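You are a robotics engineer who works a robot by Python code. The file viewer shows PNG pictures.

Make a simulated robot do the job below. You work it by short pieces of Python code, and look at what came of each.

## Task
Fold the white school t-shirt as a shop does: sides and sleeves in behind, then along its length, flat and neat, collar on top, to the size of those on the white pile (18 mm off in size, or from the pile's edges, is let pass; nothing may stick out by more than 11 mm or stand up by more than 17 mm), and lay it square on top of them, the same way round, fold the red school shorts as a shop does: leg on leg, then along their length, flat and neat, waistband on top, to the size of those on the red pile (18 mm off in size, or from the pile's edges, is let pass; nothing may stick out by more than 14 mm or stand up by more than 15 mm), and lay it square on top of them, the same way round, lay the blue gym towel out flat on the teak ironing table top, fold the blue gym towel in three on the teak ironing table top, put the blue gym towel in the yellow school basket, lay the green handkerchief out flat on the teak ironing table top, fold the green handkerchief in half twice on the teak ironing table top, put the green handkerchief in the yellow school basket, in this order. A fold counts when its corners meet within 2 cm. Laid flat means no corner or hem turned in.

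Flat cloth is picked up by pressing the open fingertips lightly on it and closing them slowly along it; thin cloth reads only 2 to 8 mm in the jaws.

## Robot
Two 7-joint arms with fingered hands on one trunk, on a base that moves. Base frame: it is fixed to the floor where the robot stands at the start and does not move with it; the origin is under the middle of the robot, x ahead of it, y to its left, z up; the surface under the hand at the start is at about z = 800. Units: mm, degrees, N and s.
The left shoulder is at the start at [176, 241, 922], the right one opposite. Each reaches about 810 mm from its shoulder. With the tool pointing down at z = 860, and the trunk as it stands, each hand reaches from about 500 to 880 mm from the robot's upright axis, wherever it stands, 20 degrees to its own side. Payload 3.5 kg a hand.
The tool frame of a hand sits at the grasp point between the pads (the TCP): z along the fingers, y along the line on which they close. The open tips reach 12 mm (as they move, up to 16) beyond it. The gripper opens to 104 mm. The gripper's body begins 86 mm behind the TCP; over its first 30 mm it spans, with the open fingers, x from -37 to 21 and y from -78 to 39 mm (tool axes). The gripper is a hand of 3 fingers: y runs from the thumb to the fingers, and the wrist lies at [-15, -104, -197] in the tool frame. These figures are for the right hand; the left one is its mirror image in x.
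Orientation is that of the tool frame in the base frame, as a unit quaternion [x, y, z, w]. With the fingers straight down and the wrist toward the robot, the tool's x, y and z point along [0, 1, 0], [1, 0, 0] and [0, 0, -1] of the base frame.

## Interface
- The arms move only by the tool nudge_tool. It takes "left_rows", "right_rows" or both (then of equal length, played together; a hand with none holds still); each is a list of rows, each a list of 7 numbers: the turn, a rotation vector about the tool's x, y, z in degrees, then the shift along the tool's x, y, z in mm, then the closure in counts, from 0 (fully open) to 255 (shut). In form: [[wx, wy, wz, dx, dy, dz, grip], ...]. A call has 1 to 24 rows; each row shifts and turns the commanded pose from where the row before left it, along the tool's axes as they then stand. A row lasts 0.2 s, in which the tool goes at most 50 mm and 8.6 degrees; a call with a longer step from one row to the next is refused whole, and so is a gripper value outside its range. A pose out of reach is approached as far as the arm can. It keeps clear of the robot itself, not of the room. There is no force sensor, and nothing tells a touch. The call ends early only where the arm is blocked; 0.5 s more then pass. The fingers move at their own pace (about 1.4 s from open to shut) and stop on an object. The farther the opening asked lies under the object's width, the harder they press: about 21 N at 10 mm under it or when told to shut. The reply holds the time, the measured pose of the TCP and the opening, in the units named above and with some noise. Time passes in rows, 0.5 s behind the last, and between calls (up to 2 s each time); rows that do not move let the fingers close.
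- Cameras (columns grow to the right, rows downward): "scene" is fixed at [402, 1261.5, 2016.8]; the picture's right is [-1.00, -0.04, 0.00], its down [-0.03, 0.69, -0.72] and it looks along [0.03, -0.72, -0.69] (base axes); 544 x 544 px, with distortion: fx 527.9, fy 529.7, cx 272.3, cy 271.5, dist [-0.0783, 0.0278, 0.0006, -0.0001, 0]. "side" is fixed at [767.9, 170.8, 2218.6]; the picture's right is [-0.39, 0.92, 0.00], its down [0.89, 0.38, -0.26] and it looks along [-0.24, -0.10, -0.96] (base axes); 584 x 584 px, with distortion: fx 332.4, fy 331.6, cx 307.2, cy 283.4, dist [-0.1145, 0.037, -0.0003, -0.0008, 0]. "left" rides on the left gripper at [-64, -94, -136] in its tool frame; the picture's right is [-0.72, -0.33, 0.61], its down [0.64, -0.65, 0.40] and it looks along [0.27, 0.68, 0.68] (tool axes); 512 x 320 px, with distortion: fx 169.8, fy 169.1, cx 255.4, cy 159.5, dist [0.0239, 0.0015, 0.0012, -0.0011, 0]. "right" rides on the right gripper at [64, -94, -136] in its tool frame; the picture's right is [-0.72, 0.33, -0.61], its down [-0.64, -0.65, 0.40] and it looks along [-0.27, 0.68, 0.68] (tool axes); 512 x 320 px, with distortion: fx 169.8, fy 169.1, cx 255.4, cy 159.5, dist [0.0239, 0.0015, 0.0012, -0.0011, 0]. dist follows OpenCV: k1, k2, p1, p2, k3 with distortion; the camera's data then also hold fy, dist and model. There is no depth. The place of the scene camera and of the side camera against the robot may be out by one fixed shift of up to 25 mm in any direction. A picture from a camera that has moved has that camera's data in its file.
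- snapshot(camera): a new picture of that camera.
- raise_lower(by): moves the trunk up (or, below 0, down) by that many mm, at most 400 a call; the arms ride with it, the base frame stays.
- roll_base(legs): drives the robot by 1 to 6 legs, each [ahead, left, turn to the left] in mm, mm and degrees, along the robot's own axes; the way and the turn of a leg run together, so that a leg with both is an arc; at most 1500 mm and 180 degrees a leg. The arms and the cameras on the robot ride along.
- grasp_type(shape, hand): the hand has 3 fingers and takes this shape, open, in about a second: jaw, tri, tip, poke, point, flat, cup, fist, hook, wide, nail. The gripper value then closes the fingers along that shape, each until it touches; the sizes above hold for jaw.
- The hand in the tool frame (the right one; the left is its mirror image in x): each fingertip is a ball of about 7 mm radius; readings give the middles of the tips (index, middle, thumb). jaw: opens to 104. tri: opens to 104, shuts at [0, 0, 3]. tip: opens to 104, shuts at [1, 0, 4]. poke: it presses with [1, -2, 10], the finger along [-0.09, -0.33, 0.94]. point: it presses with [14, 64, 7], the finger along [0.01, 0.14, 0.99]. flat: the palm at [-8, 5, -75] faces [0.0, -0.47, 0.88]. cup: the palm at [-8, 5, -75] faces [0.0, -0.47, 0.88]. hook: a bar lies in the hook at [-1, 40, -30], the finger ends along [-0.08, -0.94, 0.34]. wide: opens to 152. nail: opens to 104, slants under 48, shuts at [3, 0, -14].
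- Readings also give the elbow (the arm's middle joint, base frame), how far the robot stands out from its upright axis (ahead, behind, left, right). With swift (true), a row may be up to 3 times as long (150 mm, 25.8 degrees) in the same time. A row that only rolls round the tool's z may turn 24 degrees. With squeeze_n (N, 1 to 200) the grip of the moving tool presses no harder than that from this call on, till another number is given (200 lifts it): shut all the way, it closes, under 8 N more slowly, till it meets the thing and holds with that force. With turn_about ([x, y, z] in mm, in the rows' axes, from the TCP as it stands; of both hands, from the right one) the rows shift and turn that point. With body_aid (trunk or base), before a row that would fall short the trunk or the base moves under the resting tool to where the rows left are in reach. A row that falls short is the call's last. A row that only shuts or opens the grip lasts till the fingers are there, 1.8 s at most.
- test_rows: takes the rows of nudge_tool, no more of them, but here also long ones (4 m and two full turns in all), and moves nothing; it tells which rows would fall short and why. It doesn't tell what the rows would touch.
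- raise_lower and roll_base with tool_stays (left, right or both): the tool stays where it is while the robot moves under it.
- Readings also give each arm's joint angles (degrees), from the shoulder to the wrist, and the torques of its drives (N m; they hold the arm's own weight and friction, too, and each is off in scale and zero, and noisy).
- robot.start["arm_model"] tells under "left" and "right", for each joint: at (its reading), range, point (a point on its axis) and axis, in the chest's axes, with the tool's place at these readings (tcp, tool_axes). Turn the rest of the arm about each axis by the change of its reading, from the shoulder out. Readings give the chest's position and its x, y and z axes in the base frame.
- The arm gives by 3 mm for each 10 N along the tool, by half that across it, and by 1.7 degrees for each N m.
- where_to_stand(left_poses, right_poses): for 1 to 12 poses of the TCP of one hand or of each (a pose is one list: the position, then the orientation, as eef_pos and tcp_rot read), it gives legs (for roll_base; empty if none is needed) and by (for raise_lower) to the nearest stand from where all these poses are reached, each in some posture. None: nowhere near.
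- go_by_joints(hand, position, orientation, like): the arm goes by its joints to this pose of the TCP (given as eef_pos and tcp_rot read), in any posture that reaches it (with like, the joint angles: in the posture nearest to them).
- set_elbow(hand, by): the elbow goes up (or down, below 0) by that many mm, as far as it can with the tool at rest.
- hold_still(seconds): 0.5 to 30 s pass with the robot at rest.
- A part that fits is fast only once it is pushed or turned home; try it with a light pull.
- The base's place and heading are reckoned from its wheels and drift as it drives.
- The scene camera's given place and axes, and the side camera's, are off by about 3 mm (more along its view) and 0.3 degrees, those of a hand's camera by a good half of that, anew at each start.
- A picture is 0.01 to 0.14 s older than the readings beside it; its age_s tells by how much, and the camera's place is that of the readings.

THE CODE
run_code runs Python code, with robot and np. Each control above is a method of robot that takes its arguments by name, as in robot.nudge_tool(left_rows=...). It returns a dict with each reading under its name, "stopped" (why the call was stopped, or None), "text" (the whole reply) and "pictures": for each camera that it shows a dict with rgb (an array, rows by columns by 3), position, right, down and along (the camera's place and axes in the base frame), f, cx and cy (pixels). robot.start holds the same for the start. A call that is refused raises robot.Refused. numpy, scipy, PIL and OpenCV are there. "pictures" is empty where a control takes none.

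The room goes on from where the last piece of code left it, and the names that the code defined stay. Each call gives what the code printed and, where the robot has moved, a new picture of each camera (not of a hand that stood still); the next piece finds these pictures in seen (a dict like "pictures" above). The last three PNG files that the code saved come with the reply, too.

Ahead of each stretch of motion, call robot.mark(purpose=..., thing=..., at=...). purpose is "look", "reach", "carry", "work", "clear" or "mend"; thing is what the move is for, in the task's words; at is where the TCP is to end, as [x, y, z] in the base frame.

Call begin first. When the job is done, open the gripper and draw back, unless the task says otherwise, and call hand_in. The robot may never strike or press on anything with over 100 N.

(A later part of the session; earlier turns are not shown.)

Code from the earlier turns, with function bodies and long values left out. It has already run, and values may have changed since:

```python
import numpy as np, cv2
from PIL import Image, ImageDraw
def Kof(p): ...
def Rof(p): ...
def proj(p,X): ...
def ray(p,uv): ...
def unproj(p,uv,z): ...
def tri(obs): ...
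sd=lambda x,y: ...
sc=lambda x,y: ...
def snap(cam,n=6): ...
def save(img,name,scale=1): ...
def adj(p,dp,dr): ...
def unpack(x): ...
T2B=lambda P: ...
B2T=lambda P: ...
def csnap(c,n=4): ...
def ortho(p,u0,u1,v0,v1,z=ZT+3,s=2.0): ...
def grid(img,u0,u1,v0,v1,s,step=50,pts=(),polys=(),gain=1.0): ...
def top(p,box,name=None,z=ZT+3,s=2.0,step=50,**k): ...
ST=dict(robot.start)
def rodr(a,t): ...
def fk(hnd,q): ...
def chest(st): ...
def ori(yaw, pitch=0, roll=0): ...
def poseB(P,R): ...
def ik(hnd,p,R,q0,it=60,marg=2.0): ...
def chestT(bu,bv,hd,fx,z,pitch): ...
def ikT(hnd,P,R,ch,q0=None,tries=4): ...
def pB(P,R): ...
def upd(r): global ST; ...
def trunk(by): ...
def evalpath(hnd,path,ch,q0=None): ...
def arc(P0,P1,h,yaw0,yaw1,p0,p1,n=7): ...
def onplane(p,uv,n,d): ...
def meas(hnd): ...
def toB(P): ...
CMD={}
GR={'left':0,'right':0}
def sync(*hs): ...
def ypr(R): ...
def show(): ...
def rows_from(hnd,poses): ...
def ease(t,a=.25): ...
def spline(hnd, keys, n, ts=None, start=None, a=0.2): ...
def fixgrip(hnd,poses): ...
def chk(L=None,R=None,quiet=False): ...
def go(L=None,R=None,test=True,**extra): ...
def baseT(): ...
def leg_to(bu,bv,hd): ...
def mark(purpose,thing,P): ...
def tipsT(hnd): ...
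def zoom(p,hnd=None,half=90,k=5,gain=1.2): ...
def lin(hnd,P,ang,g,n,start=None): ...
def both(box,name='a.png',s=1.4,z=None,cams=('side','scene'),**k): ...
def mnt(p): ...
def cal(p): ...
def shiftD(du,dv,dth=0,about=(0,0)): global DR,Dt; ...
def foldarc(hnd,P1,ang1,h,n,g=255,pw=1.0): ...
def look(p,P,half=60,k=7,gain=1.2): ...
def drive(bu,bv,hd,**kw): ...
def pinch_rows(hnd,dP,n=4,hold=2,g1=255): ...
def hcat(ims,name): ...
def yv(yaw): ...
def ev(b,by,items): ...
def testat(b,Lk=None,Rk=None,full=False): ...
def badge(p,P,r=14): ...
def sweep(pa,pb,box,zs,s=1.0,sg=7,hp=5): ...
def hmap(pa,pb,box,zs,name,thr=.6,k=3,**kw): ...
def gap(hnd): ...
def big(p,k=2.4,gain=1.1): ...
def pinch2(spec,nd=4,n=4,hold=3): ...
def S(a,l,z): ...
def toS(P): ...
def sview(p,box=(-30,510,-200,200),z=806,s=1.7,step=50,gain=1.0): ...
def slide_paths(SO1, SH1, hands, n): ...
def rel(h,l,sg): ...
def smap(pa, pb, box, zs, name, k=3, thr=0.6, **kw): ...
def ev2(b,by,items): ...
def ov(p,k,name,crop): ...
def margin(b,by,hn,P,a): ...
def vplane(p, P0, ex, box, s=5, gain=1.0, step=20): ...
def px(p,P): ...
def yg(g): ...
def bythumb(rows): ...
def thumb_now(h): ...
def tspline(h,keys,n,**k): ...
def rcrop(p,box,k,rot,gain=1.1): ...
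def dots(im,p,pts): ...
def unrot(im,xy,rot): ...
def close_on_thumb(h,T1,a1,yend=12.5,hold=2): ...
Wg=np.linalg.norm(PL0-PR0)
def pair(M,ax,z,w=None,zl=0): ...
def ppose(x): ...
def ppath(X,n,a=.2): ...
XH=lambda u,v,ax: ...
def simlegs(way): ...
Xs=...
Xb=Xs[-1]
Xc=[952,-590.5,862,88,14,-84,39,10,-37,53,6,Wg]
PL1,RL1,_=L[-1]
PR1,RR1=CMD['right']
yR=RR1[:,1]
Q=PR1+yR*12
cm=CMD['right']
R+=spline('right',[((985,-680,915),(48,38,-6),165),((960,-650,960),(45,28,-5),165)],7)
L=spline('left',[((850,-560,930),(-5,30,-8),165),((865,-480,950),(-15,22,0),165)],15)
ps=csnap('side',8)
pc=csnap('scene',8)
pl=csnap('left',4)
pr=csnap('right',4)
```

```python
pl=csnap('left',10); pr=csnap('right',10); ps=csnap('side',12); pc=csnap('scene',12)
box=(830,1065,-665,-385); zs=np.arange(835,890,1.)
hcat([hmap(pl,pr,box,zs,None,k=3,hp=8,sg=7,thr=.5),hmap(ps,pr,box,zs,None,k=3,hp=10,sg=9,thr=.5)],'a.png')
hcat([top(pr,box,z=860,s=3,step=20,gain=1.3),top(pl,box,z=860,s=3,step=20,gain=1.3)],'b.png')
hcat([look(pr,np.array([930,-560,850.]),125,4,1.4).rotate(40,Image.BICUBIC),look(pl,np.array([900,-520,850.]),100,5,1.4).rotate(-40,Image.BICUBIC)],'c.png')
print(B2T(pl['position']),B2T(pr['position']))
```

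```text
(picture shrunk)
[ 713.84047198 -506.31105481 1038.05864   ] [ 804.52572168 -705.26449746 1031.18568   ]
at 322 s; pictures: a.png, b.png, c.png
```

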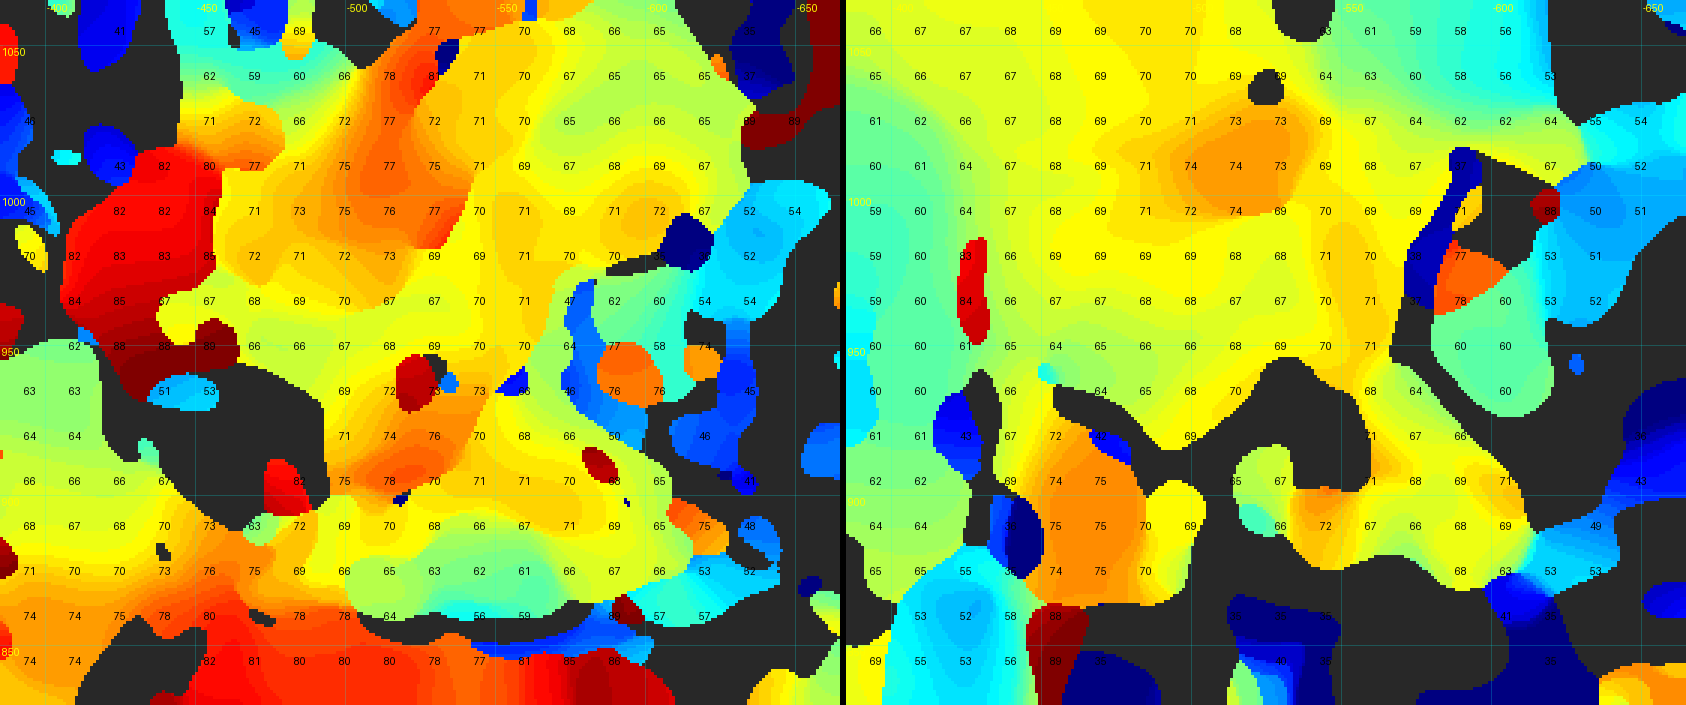

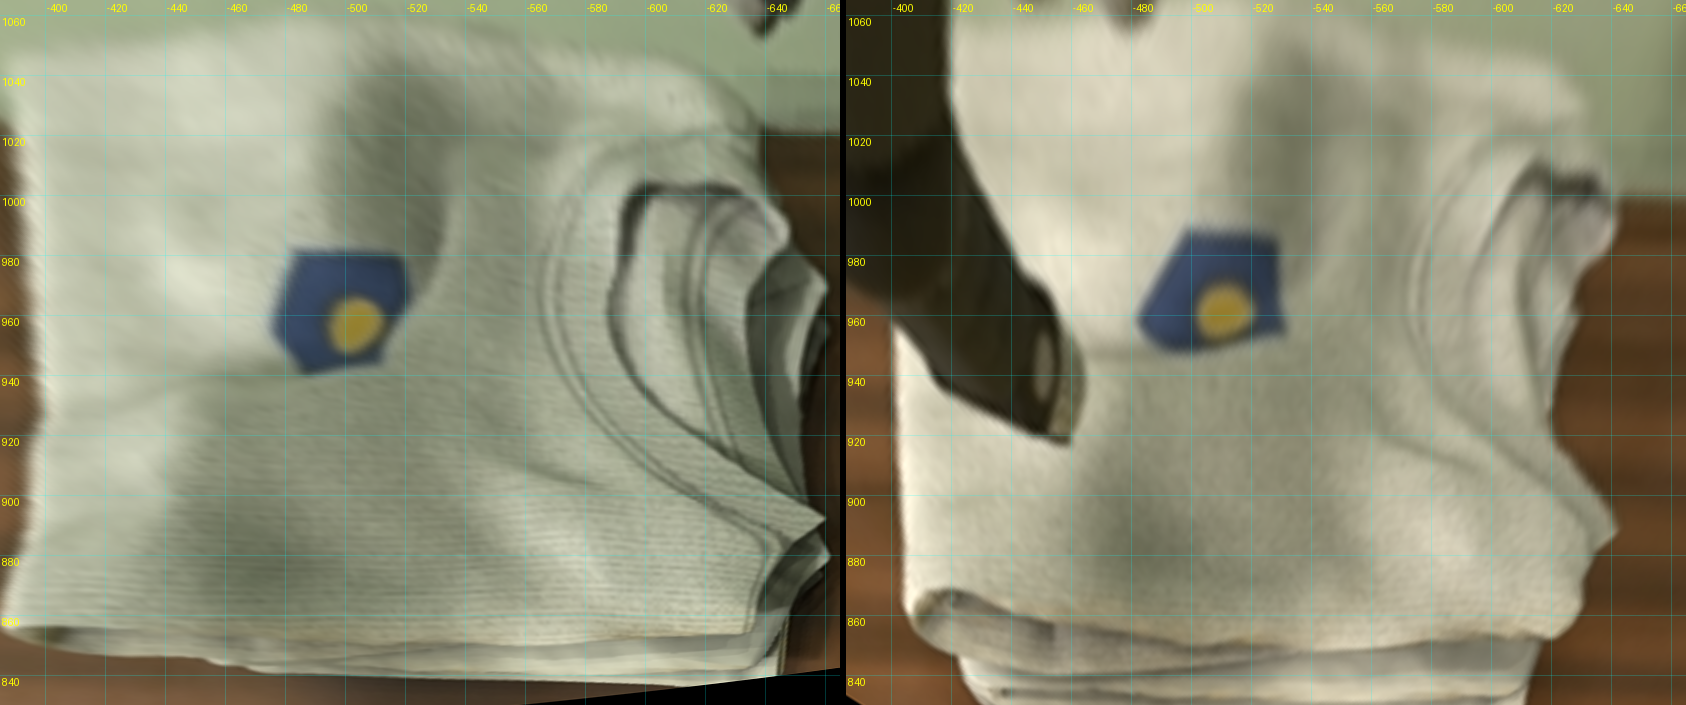

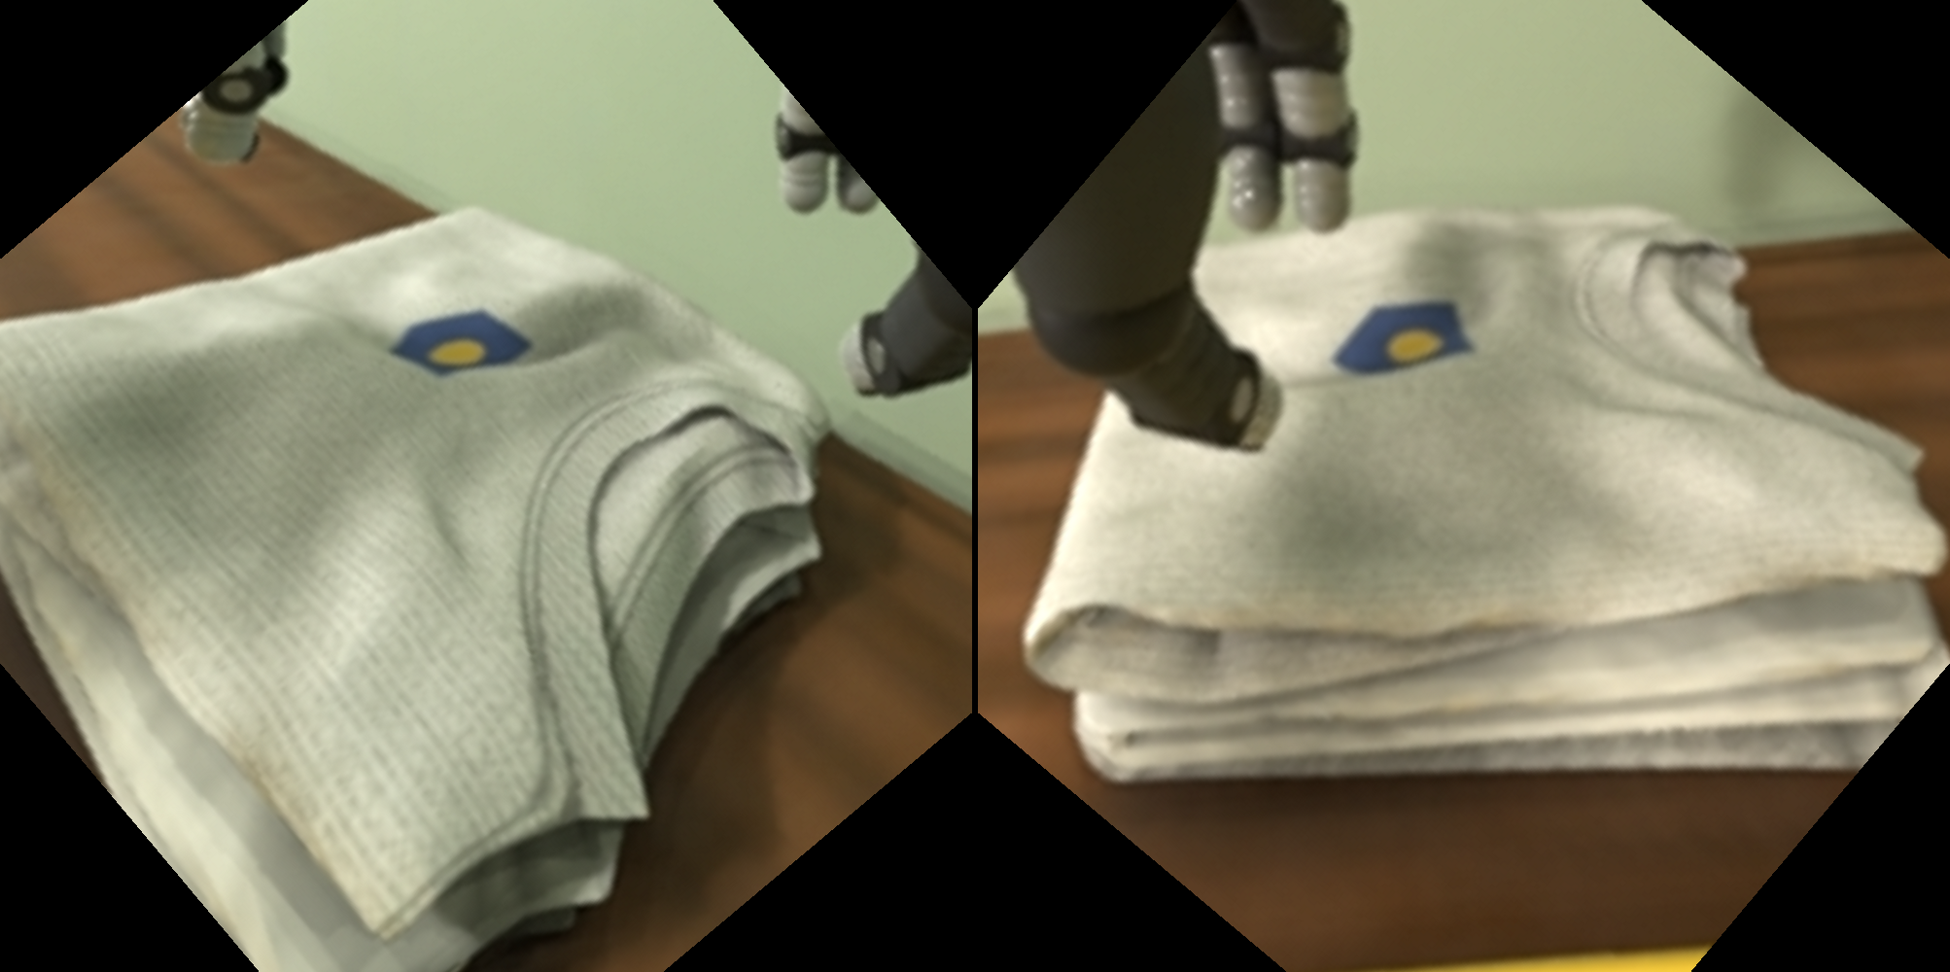

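```python
upd(robot.grasp_type(shape='flat',hand='right')); GR['right']=0; show(); print(ST['right_shape'],tipsT('right'))
pl=csnap('left',4); pr=csnap('right',4)
hcat([big(pl,1.9),big(pr,1.9)],'b.png')
```

```text
left P [ 865.  -480.4  949.3] ypr [-14.9  21.9  -0.1] w 37.0 meas-cmd [ 0.  -0.4 -0.7] tips [[-5.9, 25.6, 3.3], [10.5, 26.0, 4.1], [0.2, -27.1, 3.0]] tipz [948.8 948.2 929.4]
     q [113.7, 1.3, -88.0, 57.7, 65.5, -41.9, 34.1] tau [14.41, 0.81, 5.66, -0.34, -0.26, 0.65, 0.07]
right P [ 959.1 -651.4  961.6] ypr [45.  28.3 -4.9] w 95.9 meas-cmd [-0.9 -1.4  1.6] tips [[11.4, 92.5, -20.2], [-11.4, 98.3, -12.1], [47.6, 52.9, -45.7]] tipz [1015.  1012.6 1015.6]
     q [85.3, 42.5, -38.1, 74.3, 68.4, -53.5, -12.2] tau [19.55, 1.87, 3.44, 3.55, 0.1, 1.22, 0.22]
flat [[ 998.05842321 -588.7433576  1022.03393834]
 [1020.7201102  -598.72947533 1019.6224252 ]
 [ 939.13464341 -596.26150425 1022.59576131]]
at 323 s; pictures: scene, right, side, b.png
```

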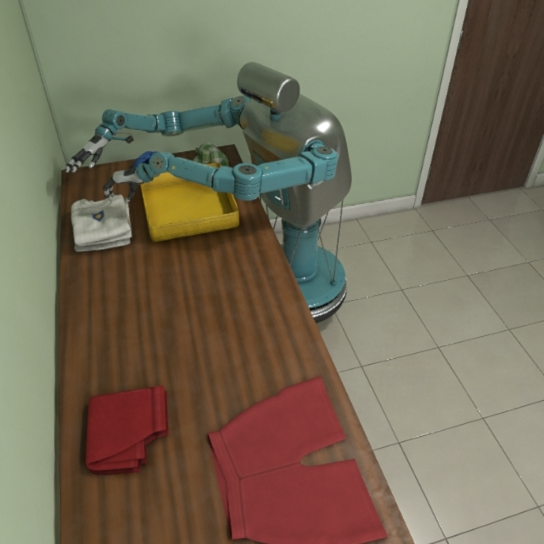

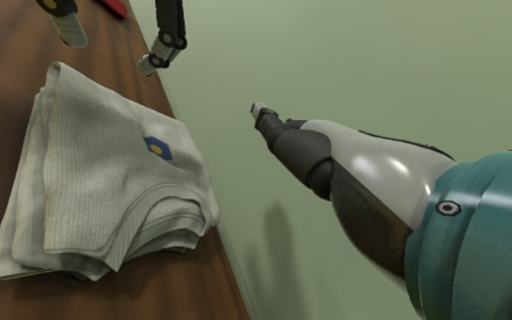

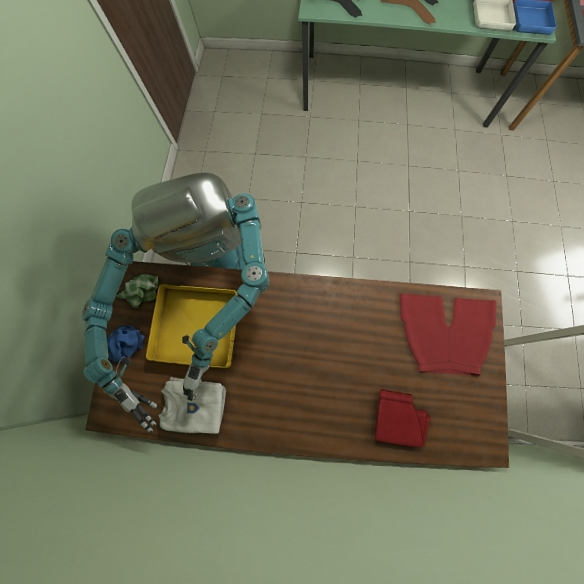

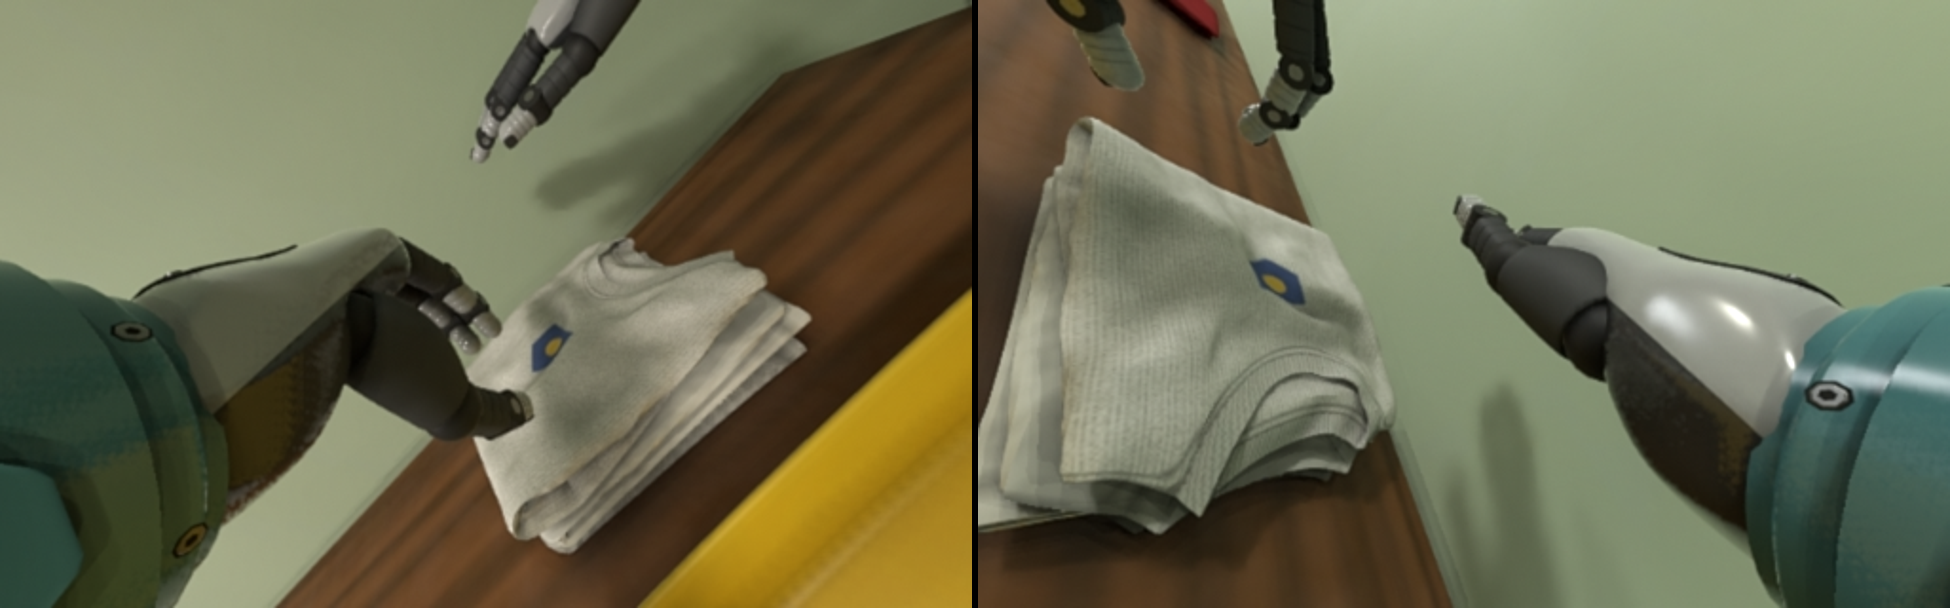

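```python
FT=np.array([0,95.4,-16.])
def bytip(rows,off=FT): return [(P-R@off,R,g) for P,R,g in rows]
def pats(h,spots,zup=888,zlo=858,n0=8,nm=4,off=FT,g=0):
    P,R=CMD[h]; cur=(P+R@off,ypr(R),g); out=[]
    for i,(u,v,ang) in enumerate(spots):
        seg=spline(h,[((u,v,zup),ang,g)],n0 if i==0 else max(nm-1,int(np.hypot(u-cur[0][0],v-cur[0][1])/28)),start=cur,a=.15 if i==0 else 0)
        R_=ori(*ang); z=zlo[i] if np.ndim(zlo) else zlo
        seg+=[(np.array([u,v,zz]),R_,g) for zz in ((zup+z)/2-3,z,z,(zup+z)/2,zup)]
        out+=seg; cur=(np.array([u,v,zup],float),np.array(ang,float),g)
    return bytip(out,off)
R=pats('right',[(1025,-495,(50,18,0)),(918,-432,(48,17,0))],zup=890,zlo=859,n0=9)
L=spline('left',[((800,-300,960),(-35,25,0),165)],8)
R=[(CMD['right'][0],CMD['right'][1],0)]*1+R
print(len(R)); chk(L+[L[-1]]*(24-len(L)),R[:24])
mark('work','white school t-shirt',R[12][0])
go(L,R)
R=bytip(spline('right',[((985,-560,1010),(46,22,-3),0)],7,start=(CMD['right'][0]+CMD['right'][1]@FT,ypr(CMD['right'][1]),0)))
go(None,R); show()
pl=csnap('left',10); pr=csnap('right',10); ps=csnap('side',12); pc=csnap('scene',12)
hcat([hmap(pl,pr,box,zs,None,k=3,hp=8,sg=7,thr=.5),hmap(ps,pr,box,zs,None,k=3,hp=10,sg=9,thr=.5)],'a.png')
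hcat([look(pr,np.array([930,-560,850.]),125,4,1.4).rotate(40,Image.BICUBIC),look(pl,np.array([900,-520,850.]),80,6,1.4).rotate(-40,Image.BICUBIC)],'c.png')
```

```text
24
left 24 max turn 3.2 max step 29.9
right 24 max turn 1.6 max step 31.8
every row is in reach
left fingertips at the last pose, as now bent (base frame): [[875.0, -55.0, 967.0], [881.0, -39.0, 967.0], [832.0, -36.0, 946.0]]
right fingertips at the last pose, as now bent (base frame): [[995.0, -131.0, 894.0], [1018.0, -132.0, 888.0], [944.0, -158.0, 907.0]]
left P [ 800.8 -301.1  960.1] ypr [-35.   25.2  -0. ] w 37.0 meas-cmd [ 0.8 -1.1  0.1] tips [[-5.9, 25.6, 3.3], [10.5, 26.0, 4.1], [0.2, -27.1, 3.0]] tipz [961.  960.5 938.9]
     q [104.7, 29.7, -71.3, 65.2, 105.8, -47.0, -28.1] tau [14.73, 0.41, 6.2, 0.97, 0.32, 0.67, 0.09]
right P [ 930.2 -622.1  958.9] ypr [46.3 21.8 -2.8] w 0.0 meas-cmd [ 0.5 -0.9 -0.6] tips [[11.1, 92.7, -20.2], [-10.9, 105.9, -20.1], [40.3, 57.3, -47.0]] tipz [1004.4 1010.3 1014.8]
     q [88.5, 40.4, -41.4, 77.5, 65.9, -61.4, -4.2] tau [20.0, 1.41, 3.38, 3.55, -0.03, 1.01, 0.27]
(picture shrunk)
at 330 s; pictures: scene, right, left, side, a.png, c.png
```

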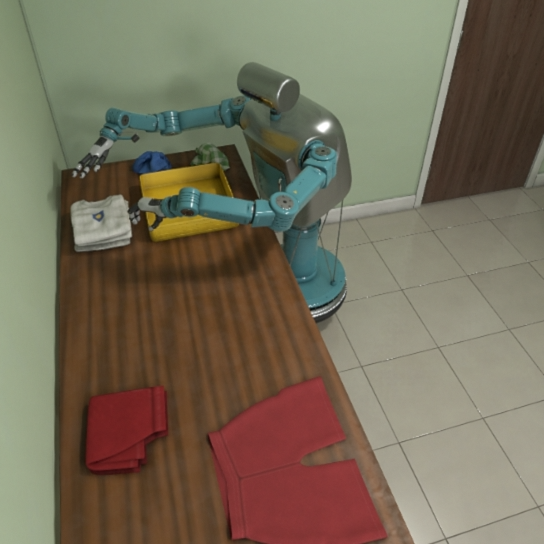

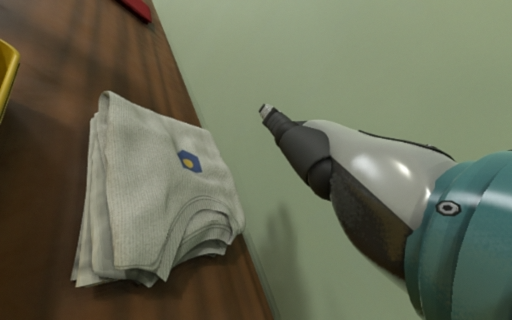

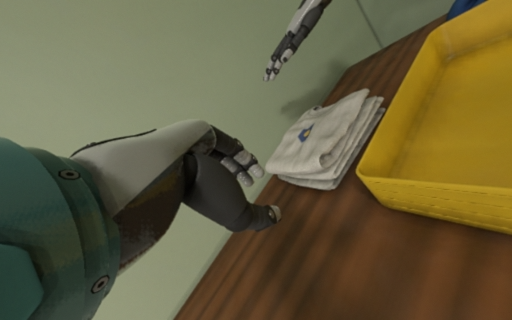

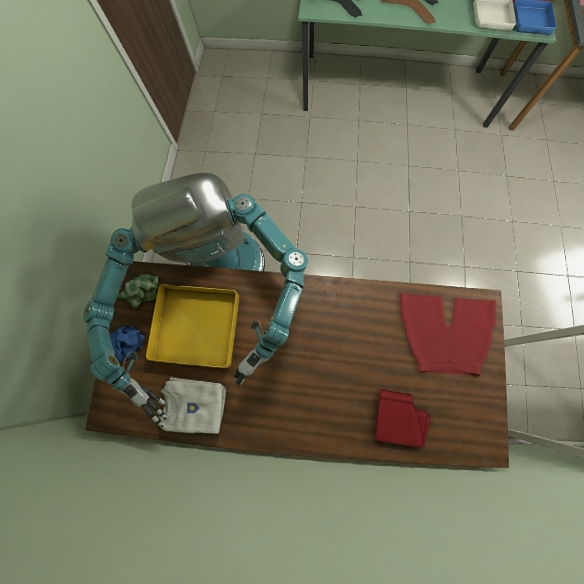

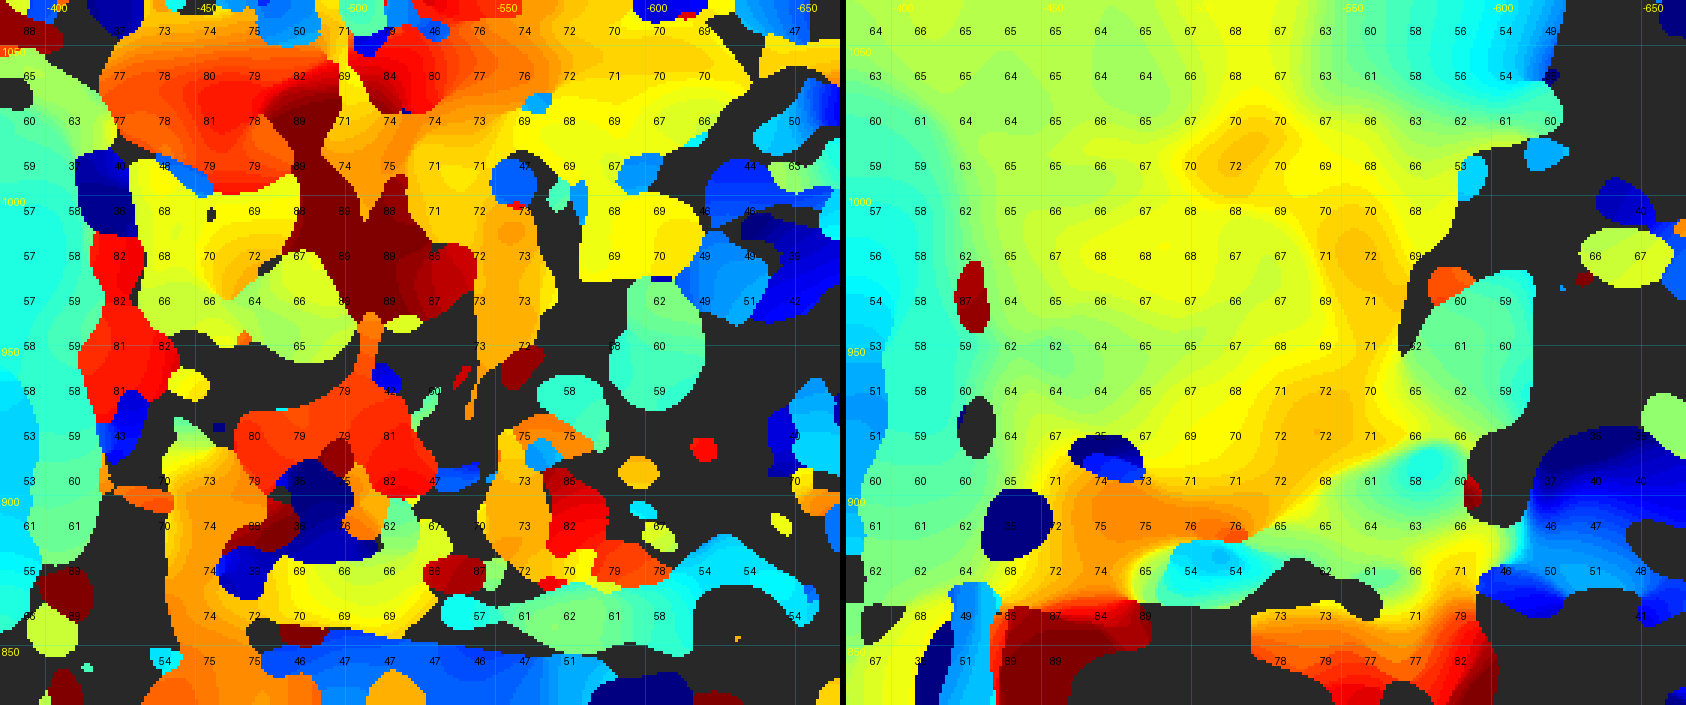

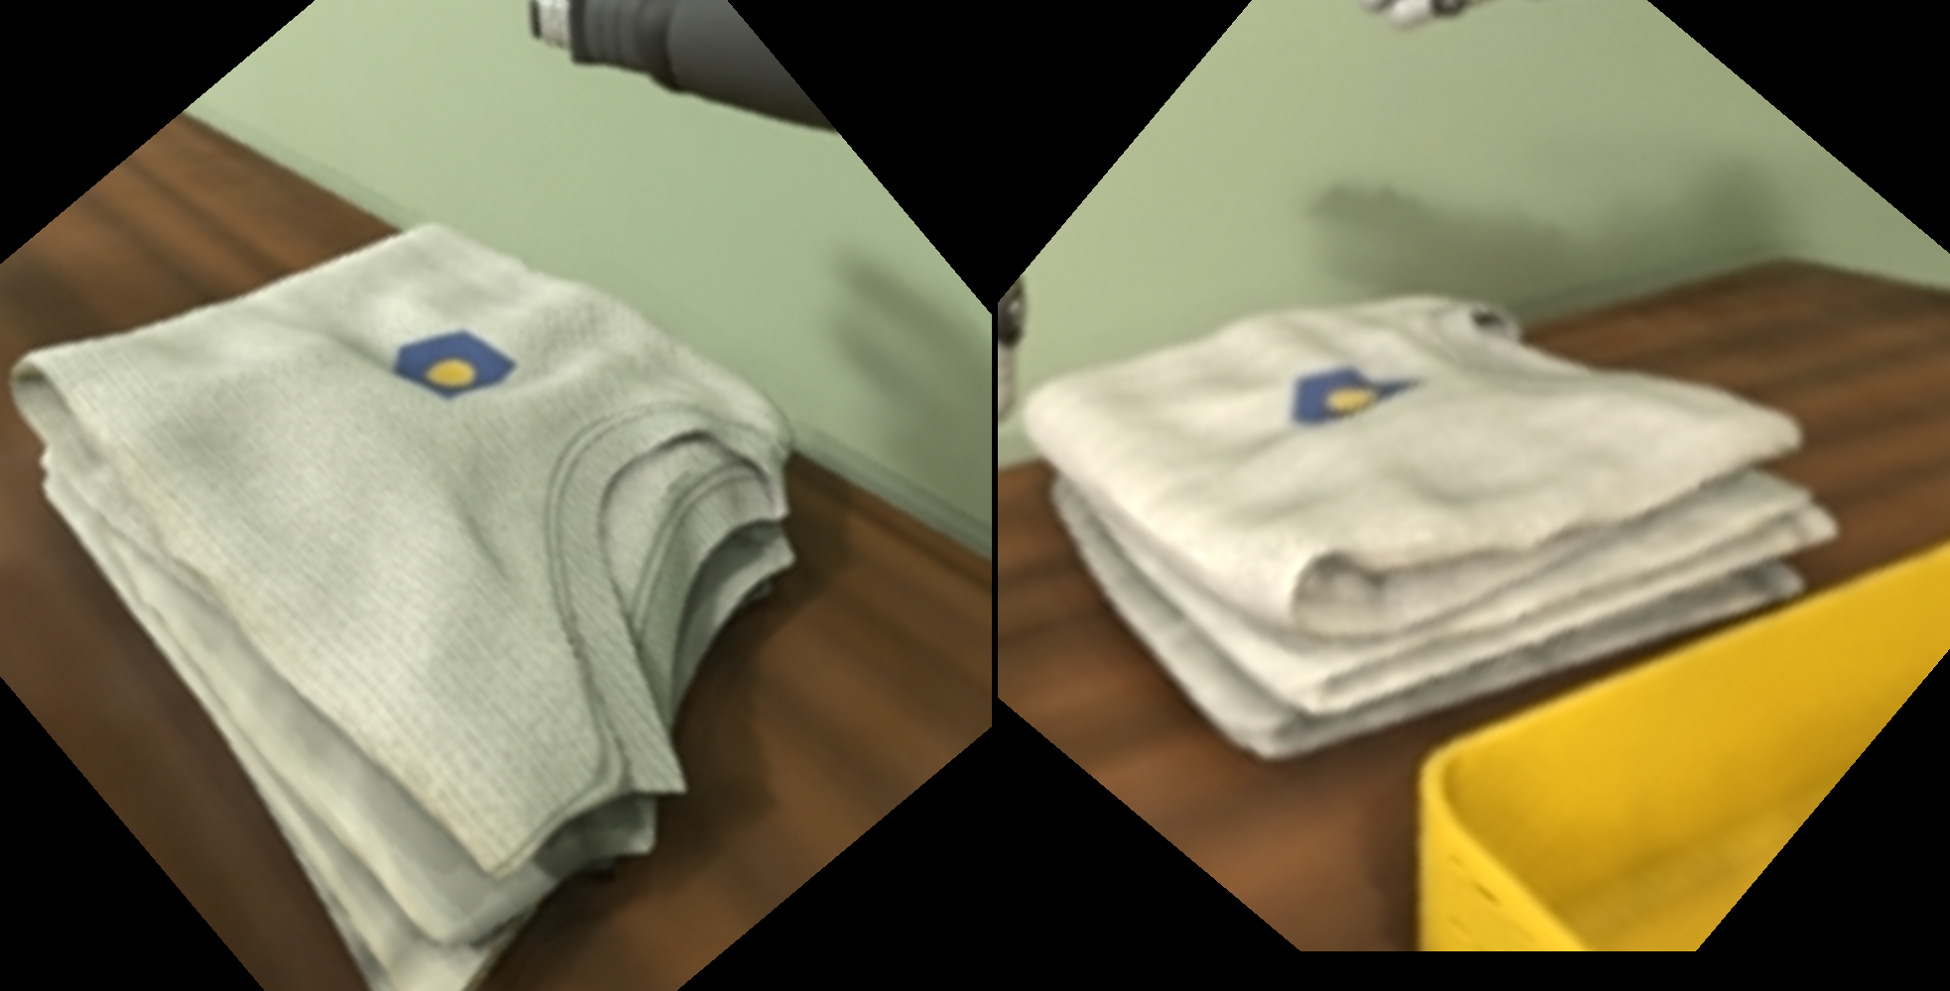

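```python
print(B2T(pl['position']),B2T(pr['position']))
ims=[vplane(p,np.array([852.,0]),-90,(380,660,790,900),s=3.4,gain=1.4,step=10) for p in (pl,pr,)]
W=Image.new('RGB',(ims[0].width*2,ims[0].height*2)); W.paste(ims[0],(0,0)); W.paste(ims[1],(0,ims[0].height))
i2=[vplane(p,np.array([0,-403.]),180,(-1070,-790,790,900),s=3.4,gain=1.3,step=10) for p in (pl,pc)]
W.paste(i2[0],(ims[0].width,0)); W.paste(i2[1],(ims[0].width,ims[0].height)); W.save('a.png')
top(ps,(820,1080,-680,-350),'b.png',z=862,s=3,step=20)
```

```text
[ 645.08464758 -270.05675191 1040.49606   ] [ 782.74386711 -673.96013043 1047.5676    ]
at 330 s; pictures: a.png, b.png
```

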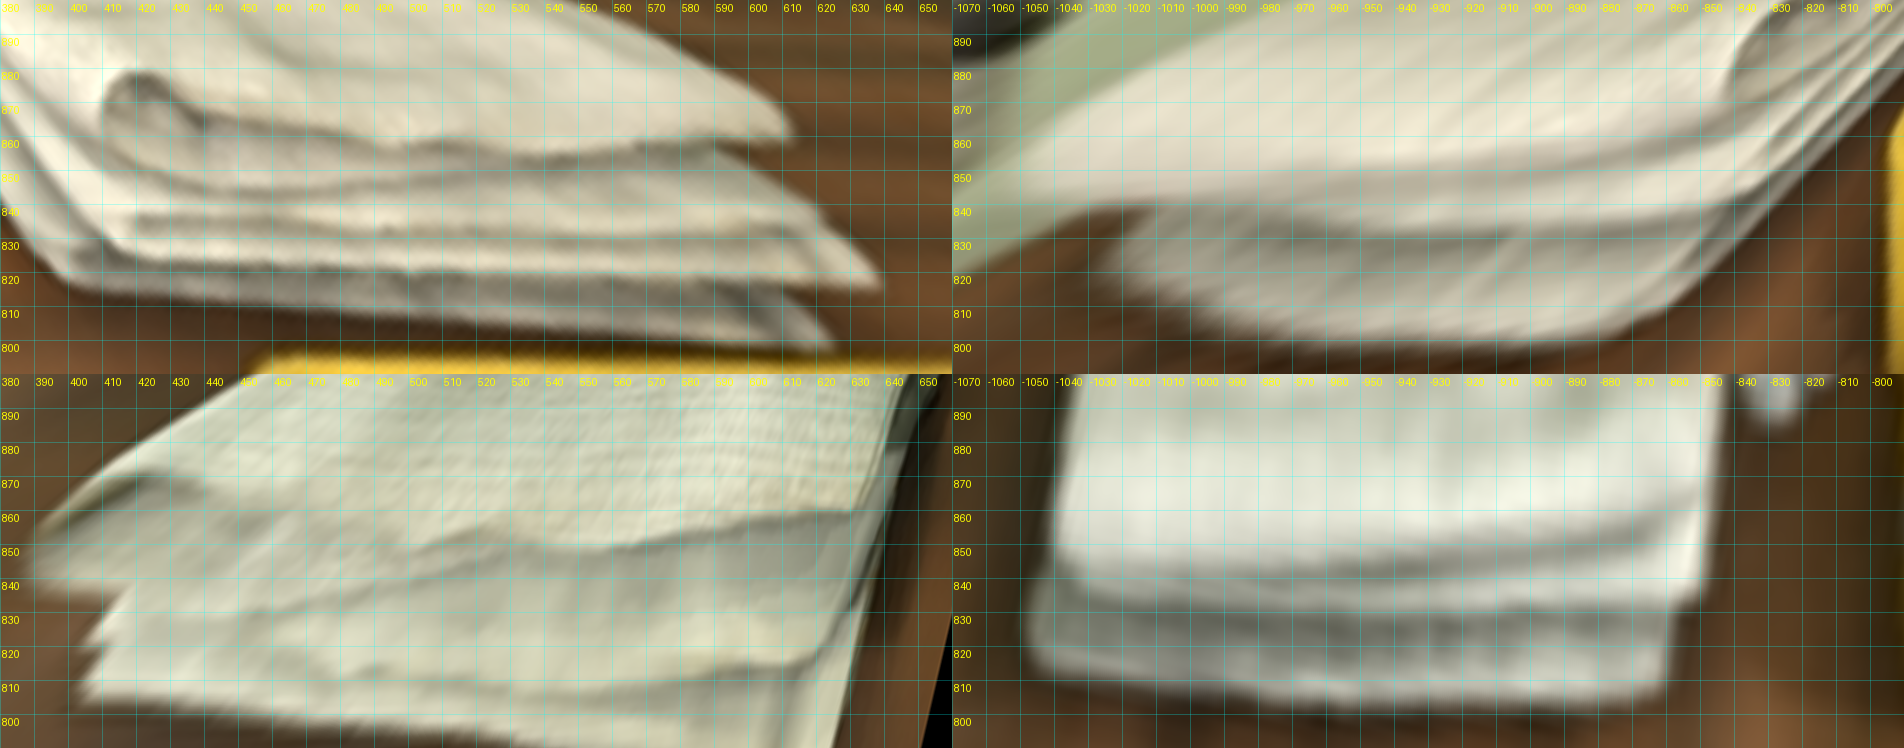

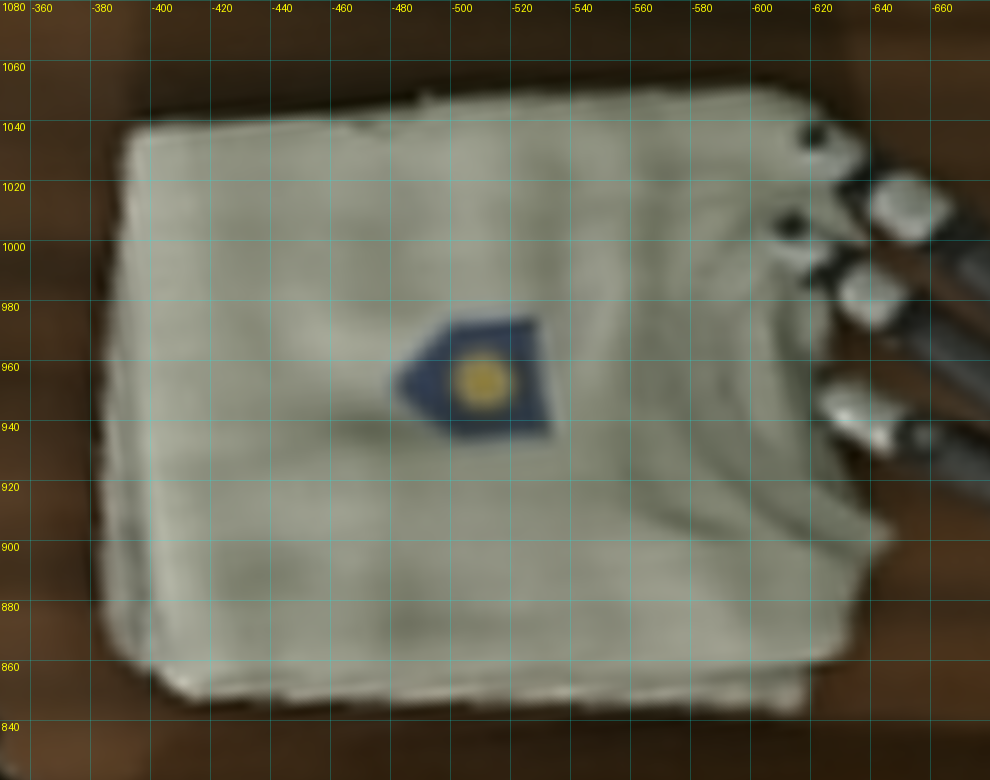

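```python
R=pats('right',[(992,-552,(18,18,0)),(897,-452,(66,18,0)),(866,-414,(68,4,0))],zup=890,zlo=[856,855,855],n0=7,nm=4)
cur=(R[-1][0]+R[-1][1]@FT,ypr(R[-1][1]),0)
R+=bytip(spline('right',[((900,-470,950),(58,14,0),0),((960,-570,1005),(46,21,-3),0)],8,start=cur))
print(len(R)); print(testat(baseT(),None,[(r[0],r[1]) for r in R[1::2]])); chk(None,R[:24])
rw=np.array(rows_from('right',R)); print(np.linalg.norm(rw[:,:3],axis=1).max())
```

```text
37
every row is in reach
right 24 max turn 12.0 max step 20.9
every row is in reach
right fingertips at the last pose, as now bent (base frame): [[941.0, -132.0, 895.0], [963.0, -121.0, 896.0], [909.0, -168.0, 919.0]]
12.000000000000009
at 330 s; pictures: scene, side
```

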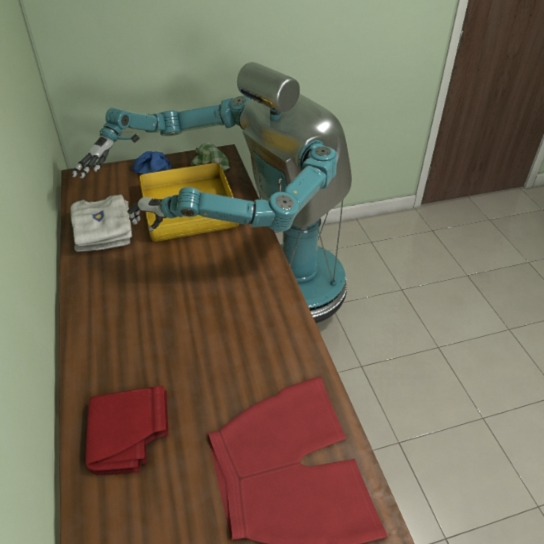

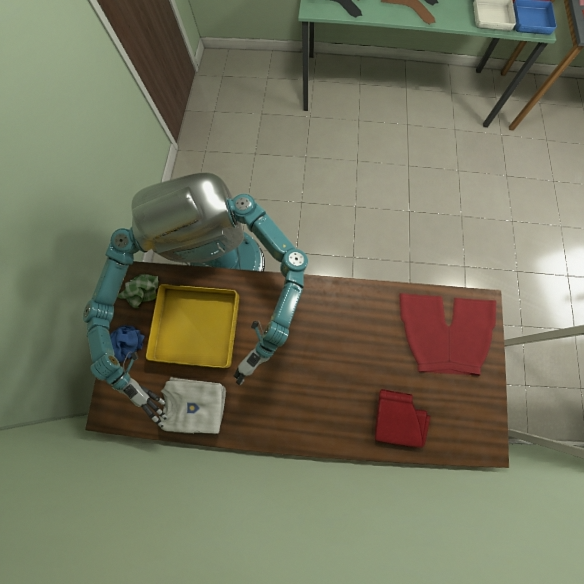

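```python
def pats(h,spots,zup=888,zlo=858,n0=8,nm=3,off=FT,g=0):
    P,R=CMD[h]; cur=(P+R@off,ypr(R),g); out=[]
    for i,(u,v,ang) in enumerate(spots):
        n=max(nm,int(np.hypot(u-cur[0][0],v-cur[0][1])/28),int(np.ceil(np.linalg.norm(np.array(ang)-cur[1])/7.5)))
        seg=spline(h,[((u,v,zup),ang,g)],max(n0,n+1) if i==0 else n,start=cur,a=.15 if i==0 else 0)
        R_=ori(*ang); z=zlo[i] if np.ndim(zlo) else zlo
        seg+=[(np.array([u,v,zz]),R_,g) for zz in ((zup+z)/2-3,z,z,(zup+z)/2,zup)]
        out+=seg; cur=(np.array([u,v,zup],float),np.array(ang,float),g)
    return bytip(out,off)
R=pats('right',[(992,-552,(22,18,0)),(897,-452,(66,18,0)),(866,-414,(68,4,0))],zup=890,zlo=[856,855,855],n0=7)
cur=(R[-1][0]+R[-1][1]@FT,ypr(R[-1][1]),0)
R+=bytip(spline('right',[((900,-470,950),(58,14,0),0),((960,-570,1005),(46,21,-3),0)],8,start=cur))
go(None,R); show()
pl=csnap('left',10); pr=csnap('right',10); ps=csnap('side',12); pc=csnap('scene',12)
hcat([hmap(ps,pc,box,zs,None,k=3,hp=12,sg=10,thr=.5),hmap(ps,pr,box,zs,None,k=3,hp=10,sg=9,thr=.5)],'a.png')
hcat([look(pr,np.array([930,-560,850.]),125,4,1.4).rotate(40,Image.BICUBIC),look(pl,np.array([900,-520,850.]),80,6,1.4).rotate(-40,Image.BICUBIC)],'c.png')
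hcat([vplane(pl,np.array([852.,0]),-90,(380,660,790,900),s=3.4,gain=1.4,step=10),top(ps,(820,1080,-680,-350),z=862,s=2.4,step=20)],'b.png')
```

```text
left P [ 800.8 -301.1  960.3] ypr [-34.9  25.3   0.1] w 37.0 meas-cmd [ 0.8 -1.1  0.3] tips [[-5.9, 25.6, 3.3], [10.5, 26.0, 4.1], [0.2, -27.1, 3.0]] tipz [961.2 960.7 939. ]
     q [104.7, 29.7, -71.3, 65.2, 105.8, -47.0, -28.1] tau [14.04, 0.45, 6.07, 0.9, 0.23, 0.67, 0.1]
right P [ 902.4 -630.4  957.4] ypr [46.  21.2 -3. ] w 0.0 meas-cmd [-1.6  1.3  1.5] tips [[10.4, 93.4, -20.1], [-10.2, 106.6, -18.5], [40.3, 57.3, -47.0]] tipz [1002.4 1006.7 1012.8]
     q [87.8, 46.3, -44.6, 86.6, 66.7, -61.0, 2.5] tau [18.24, 1.13, 3.74, 2.83, -0.1, 1.05, 0.22]
(picture shrunk)
at 339 s; pictures: scene, right, side, a.png, c.png, b.png
```

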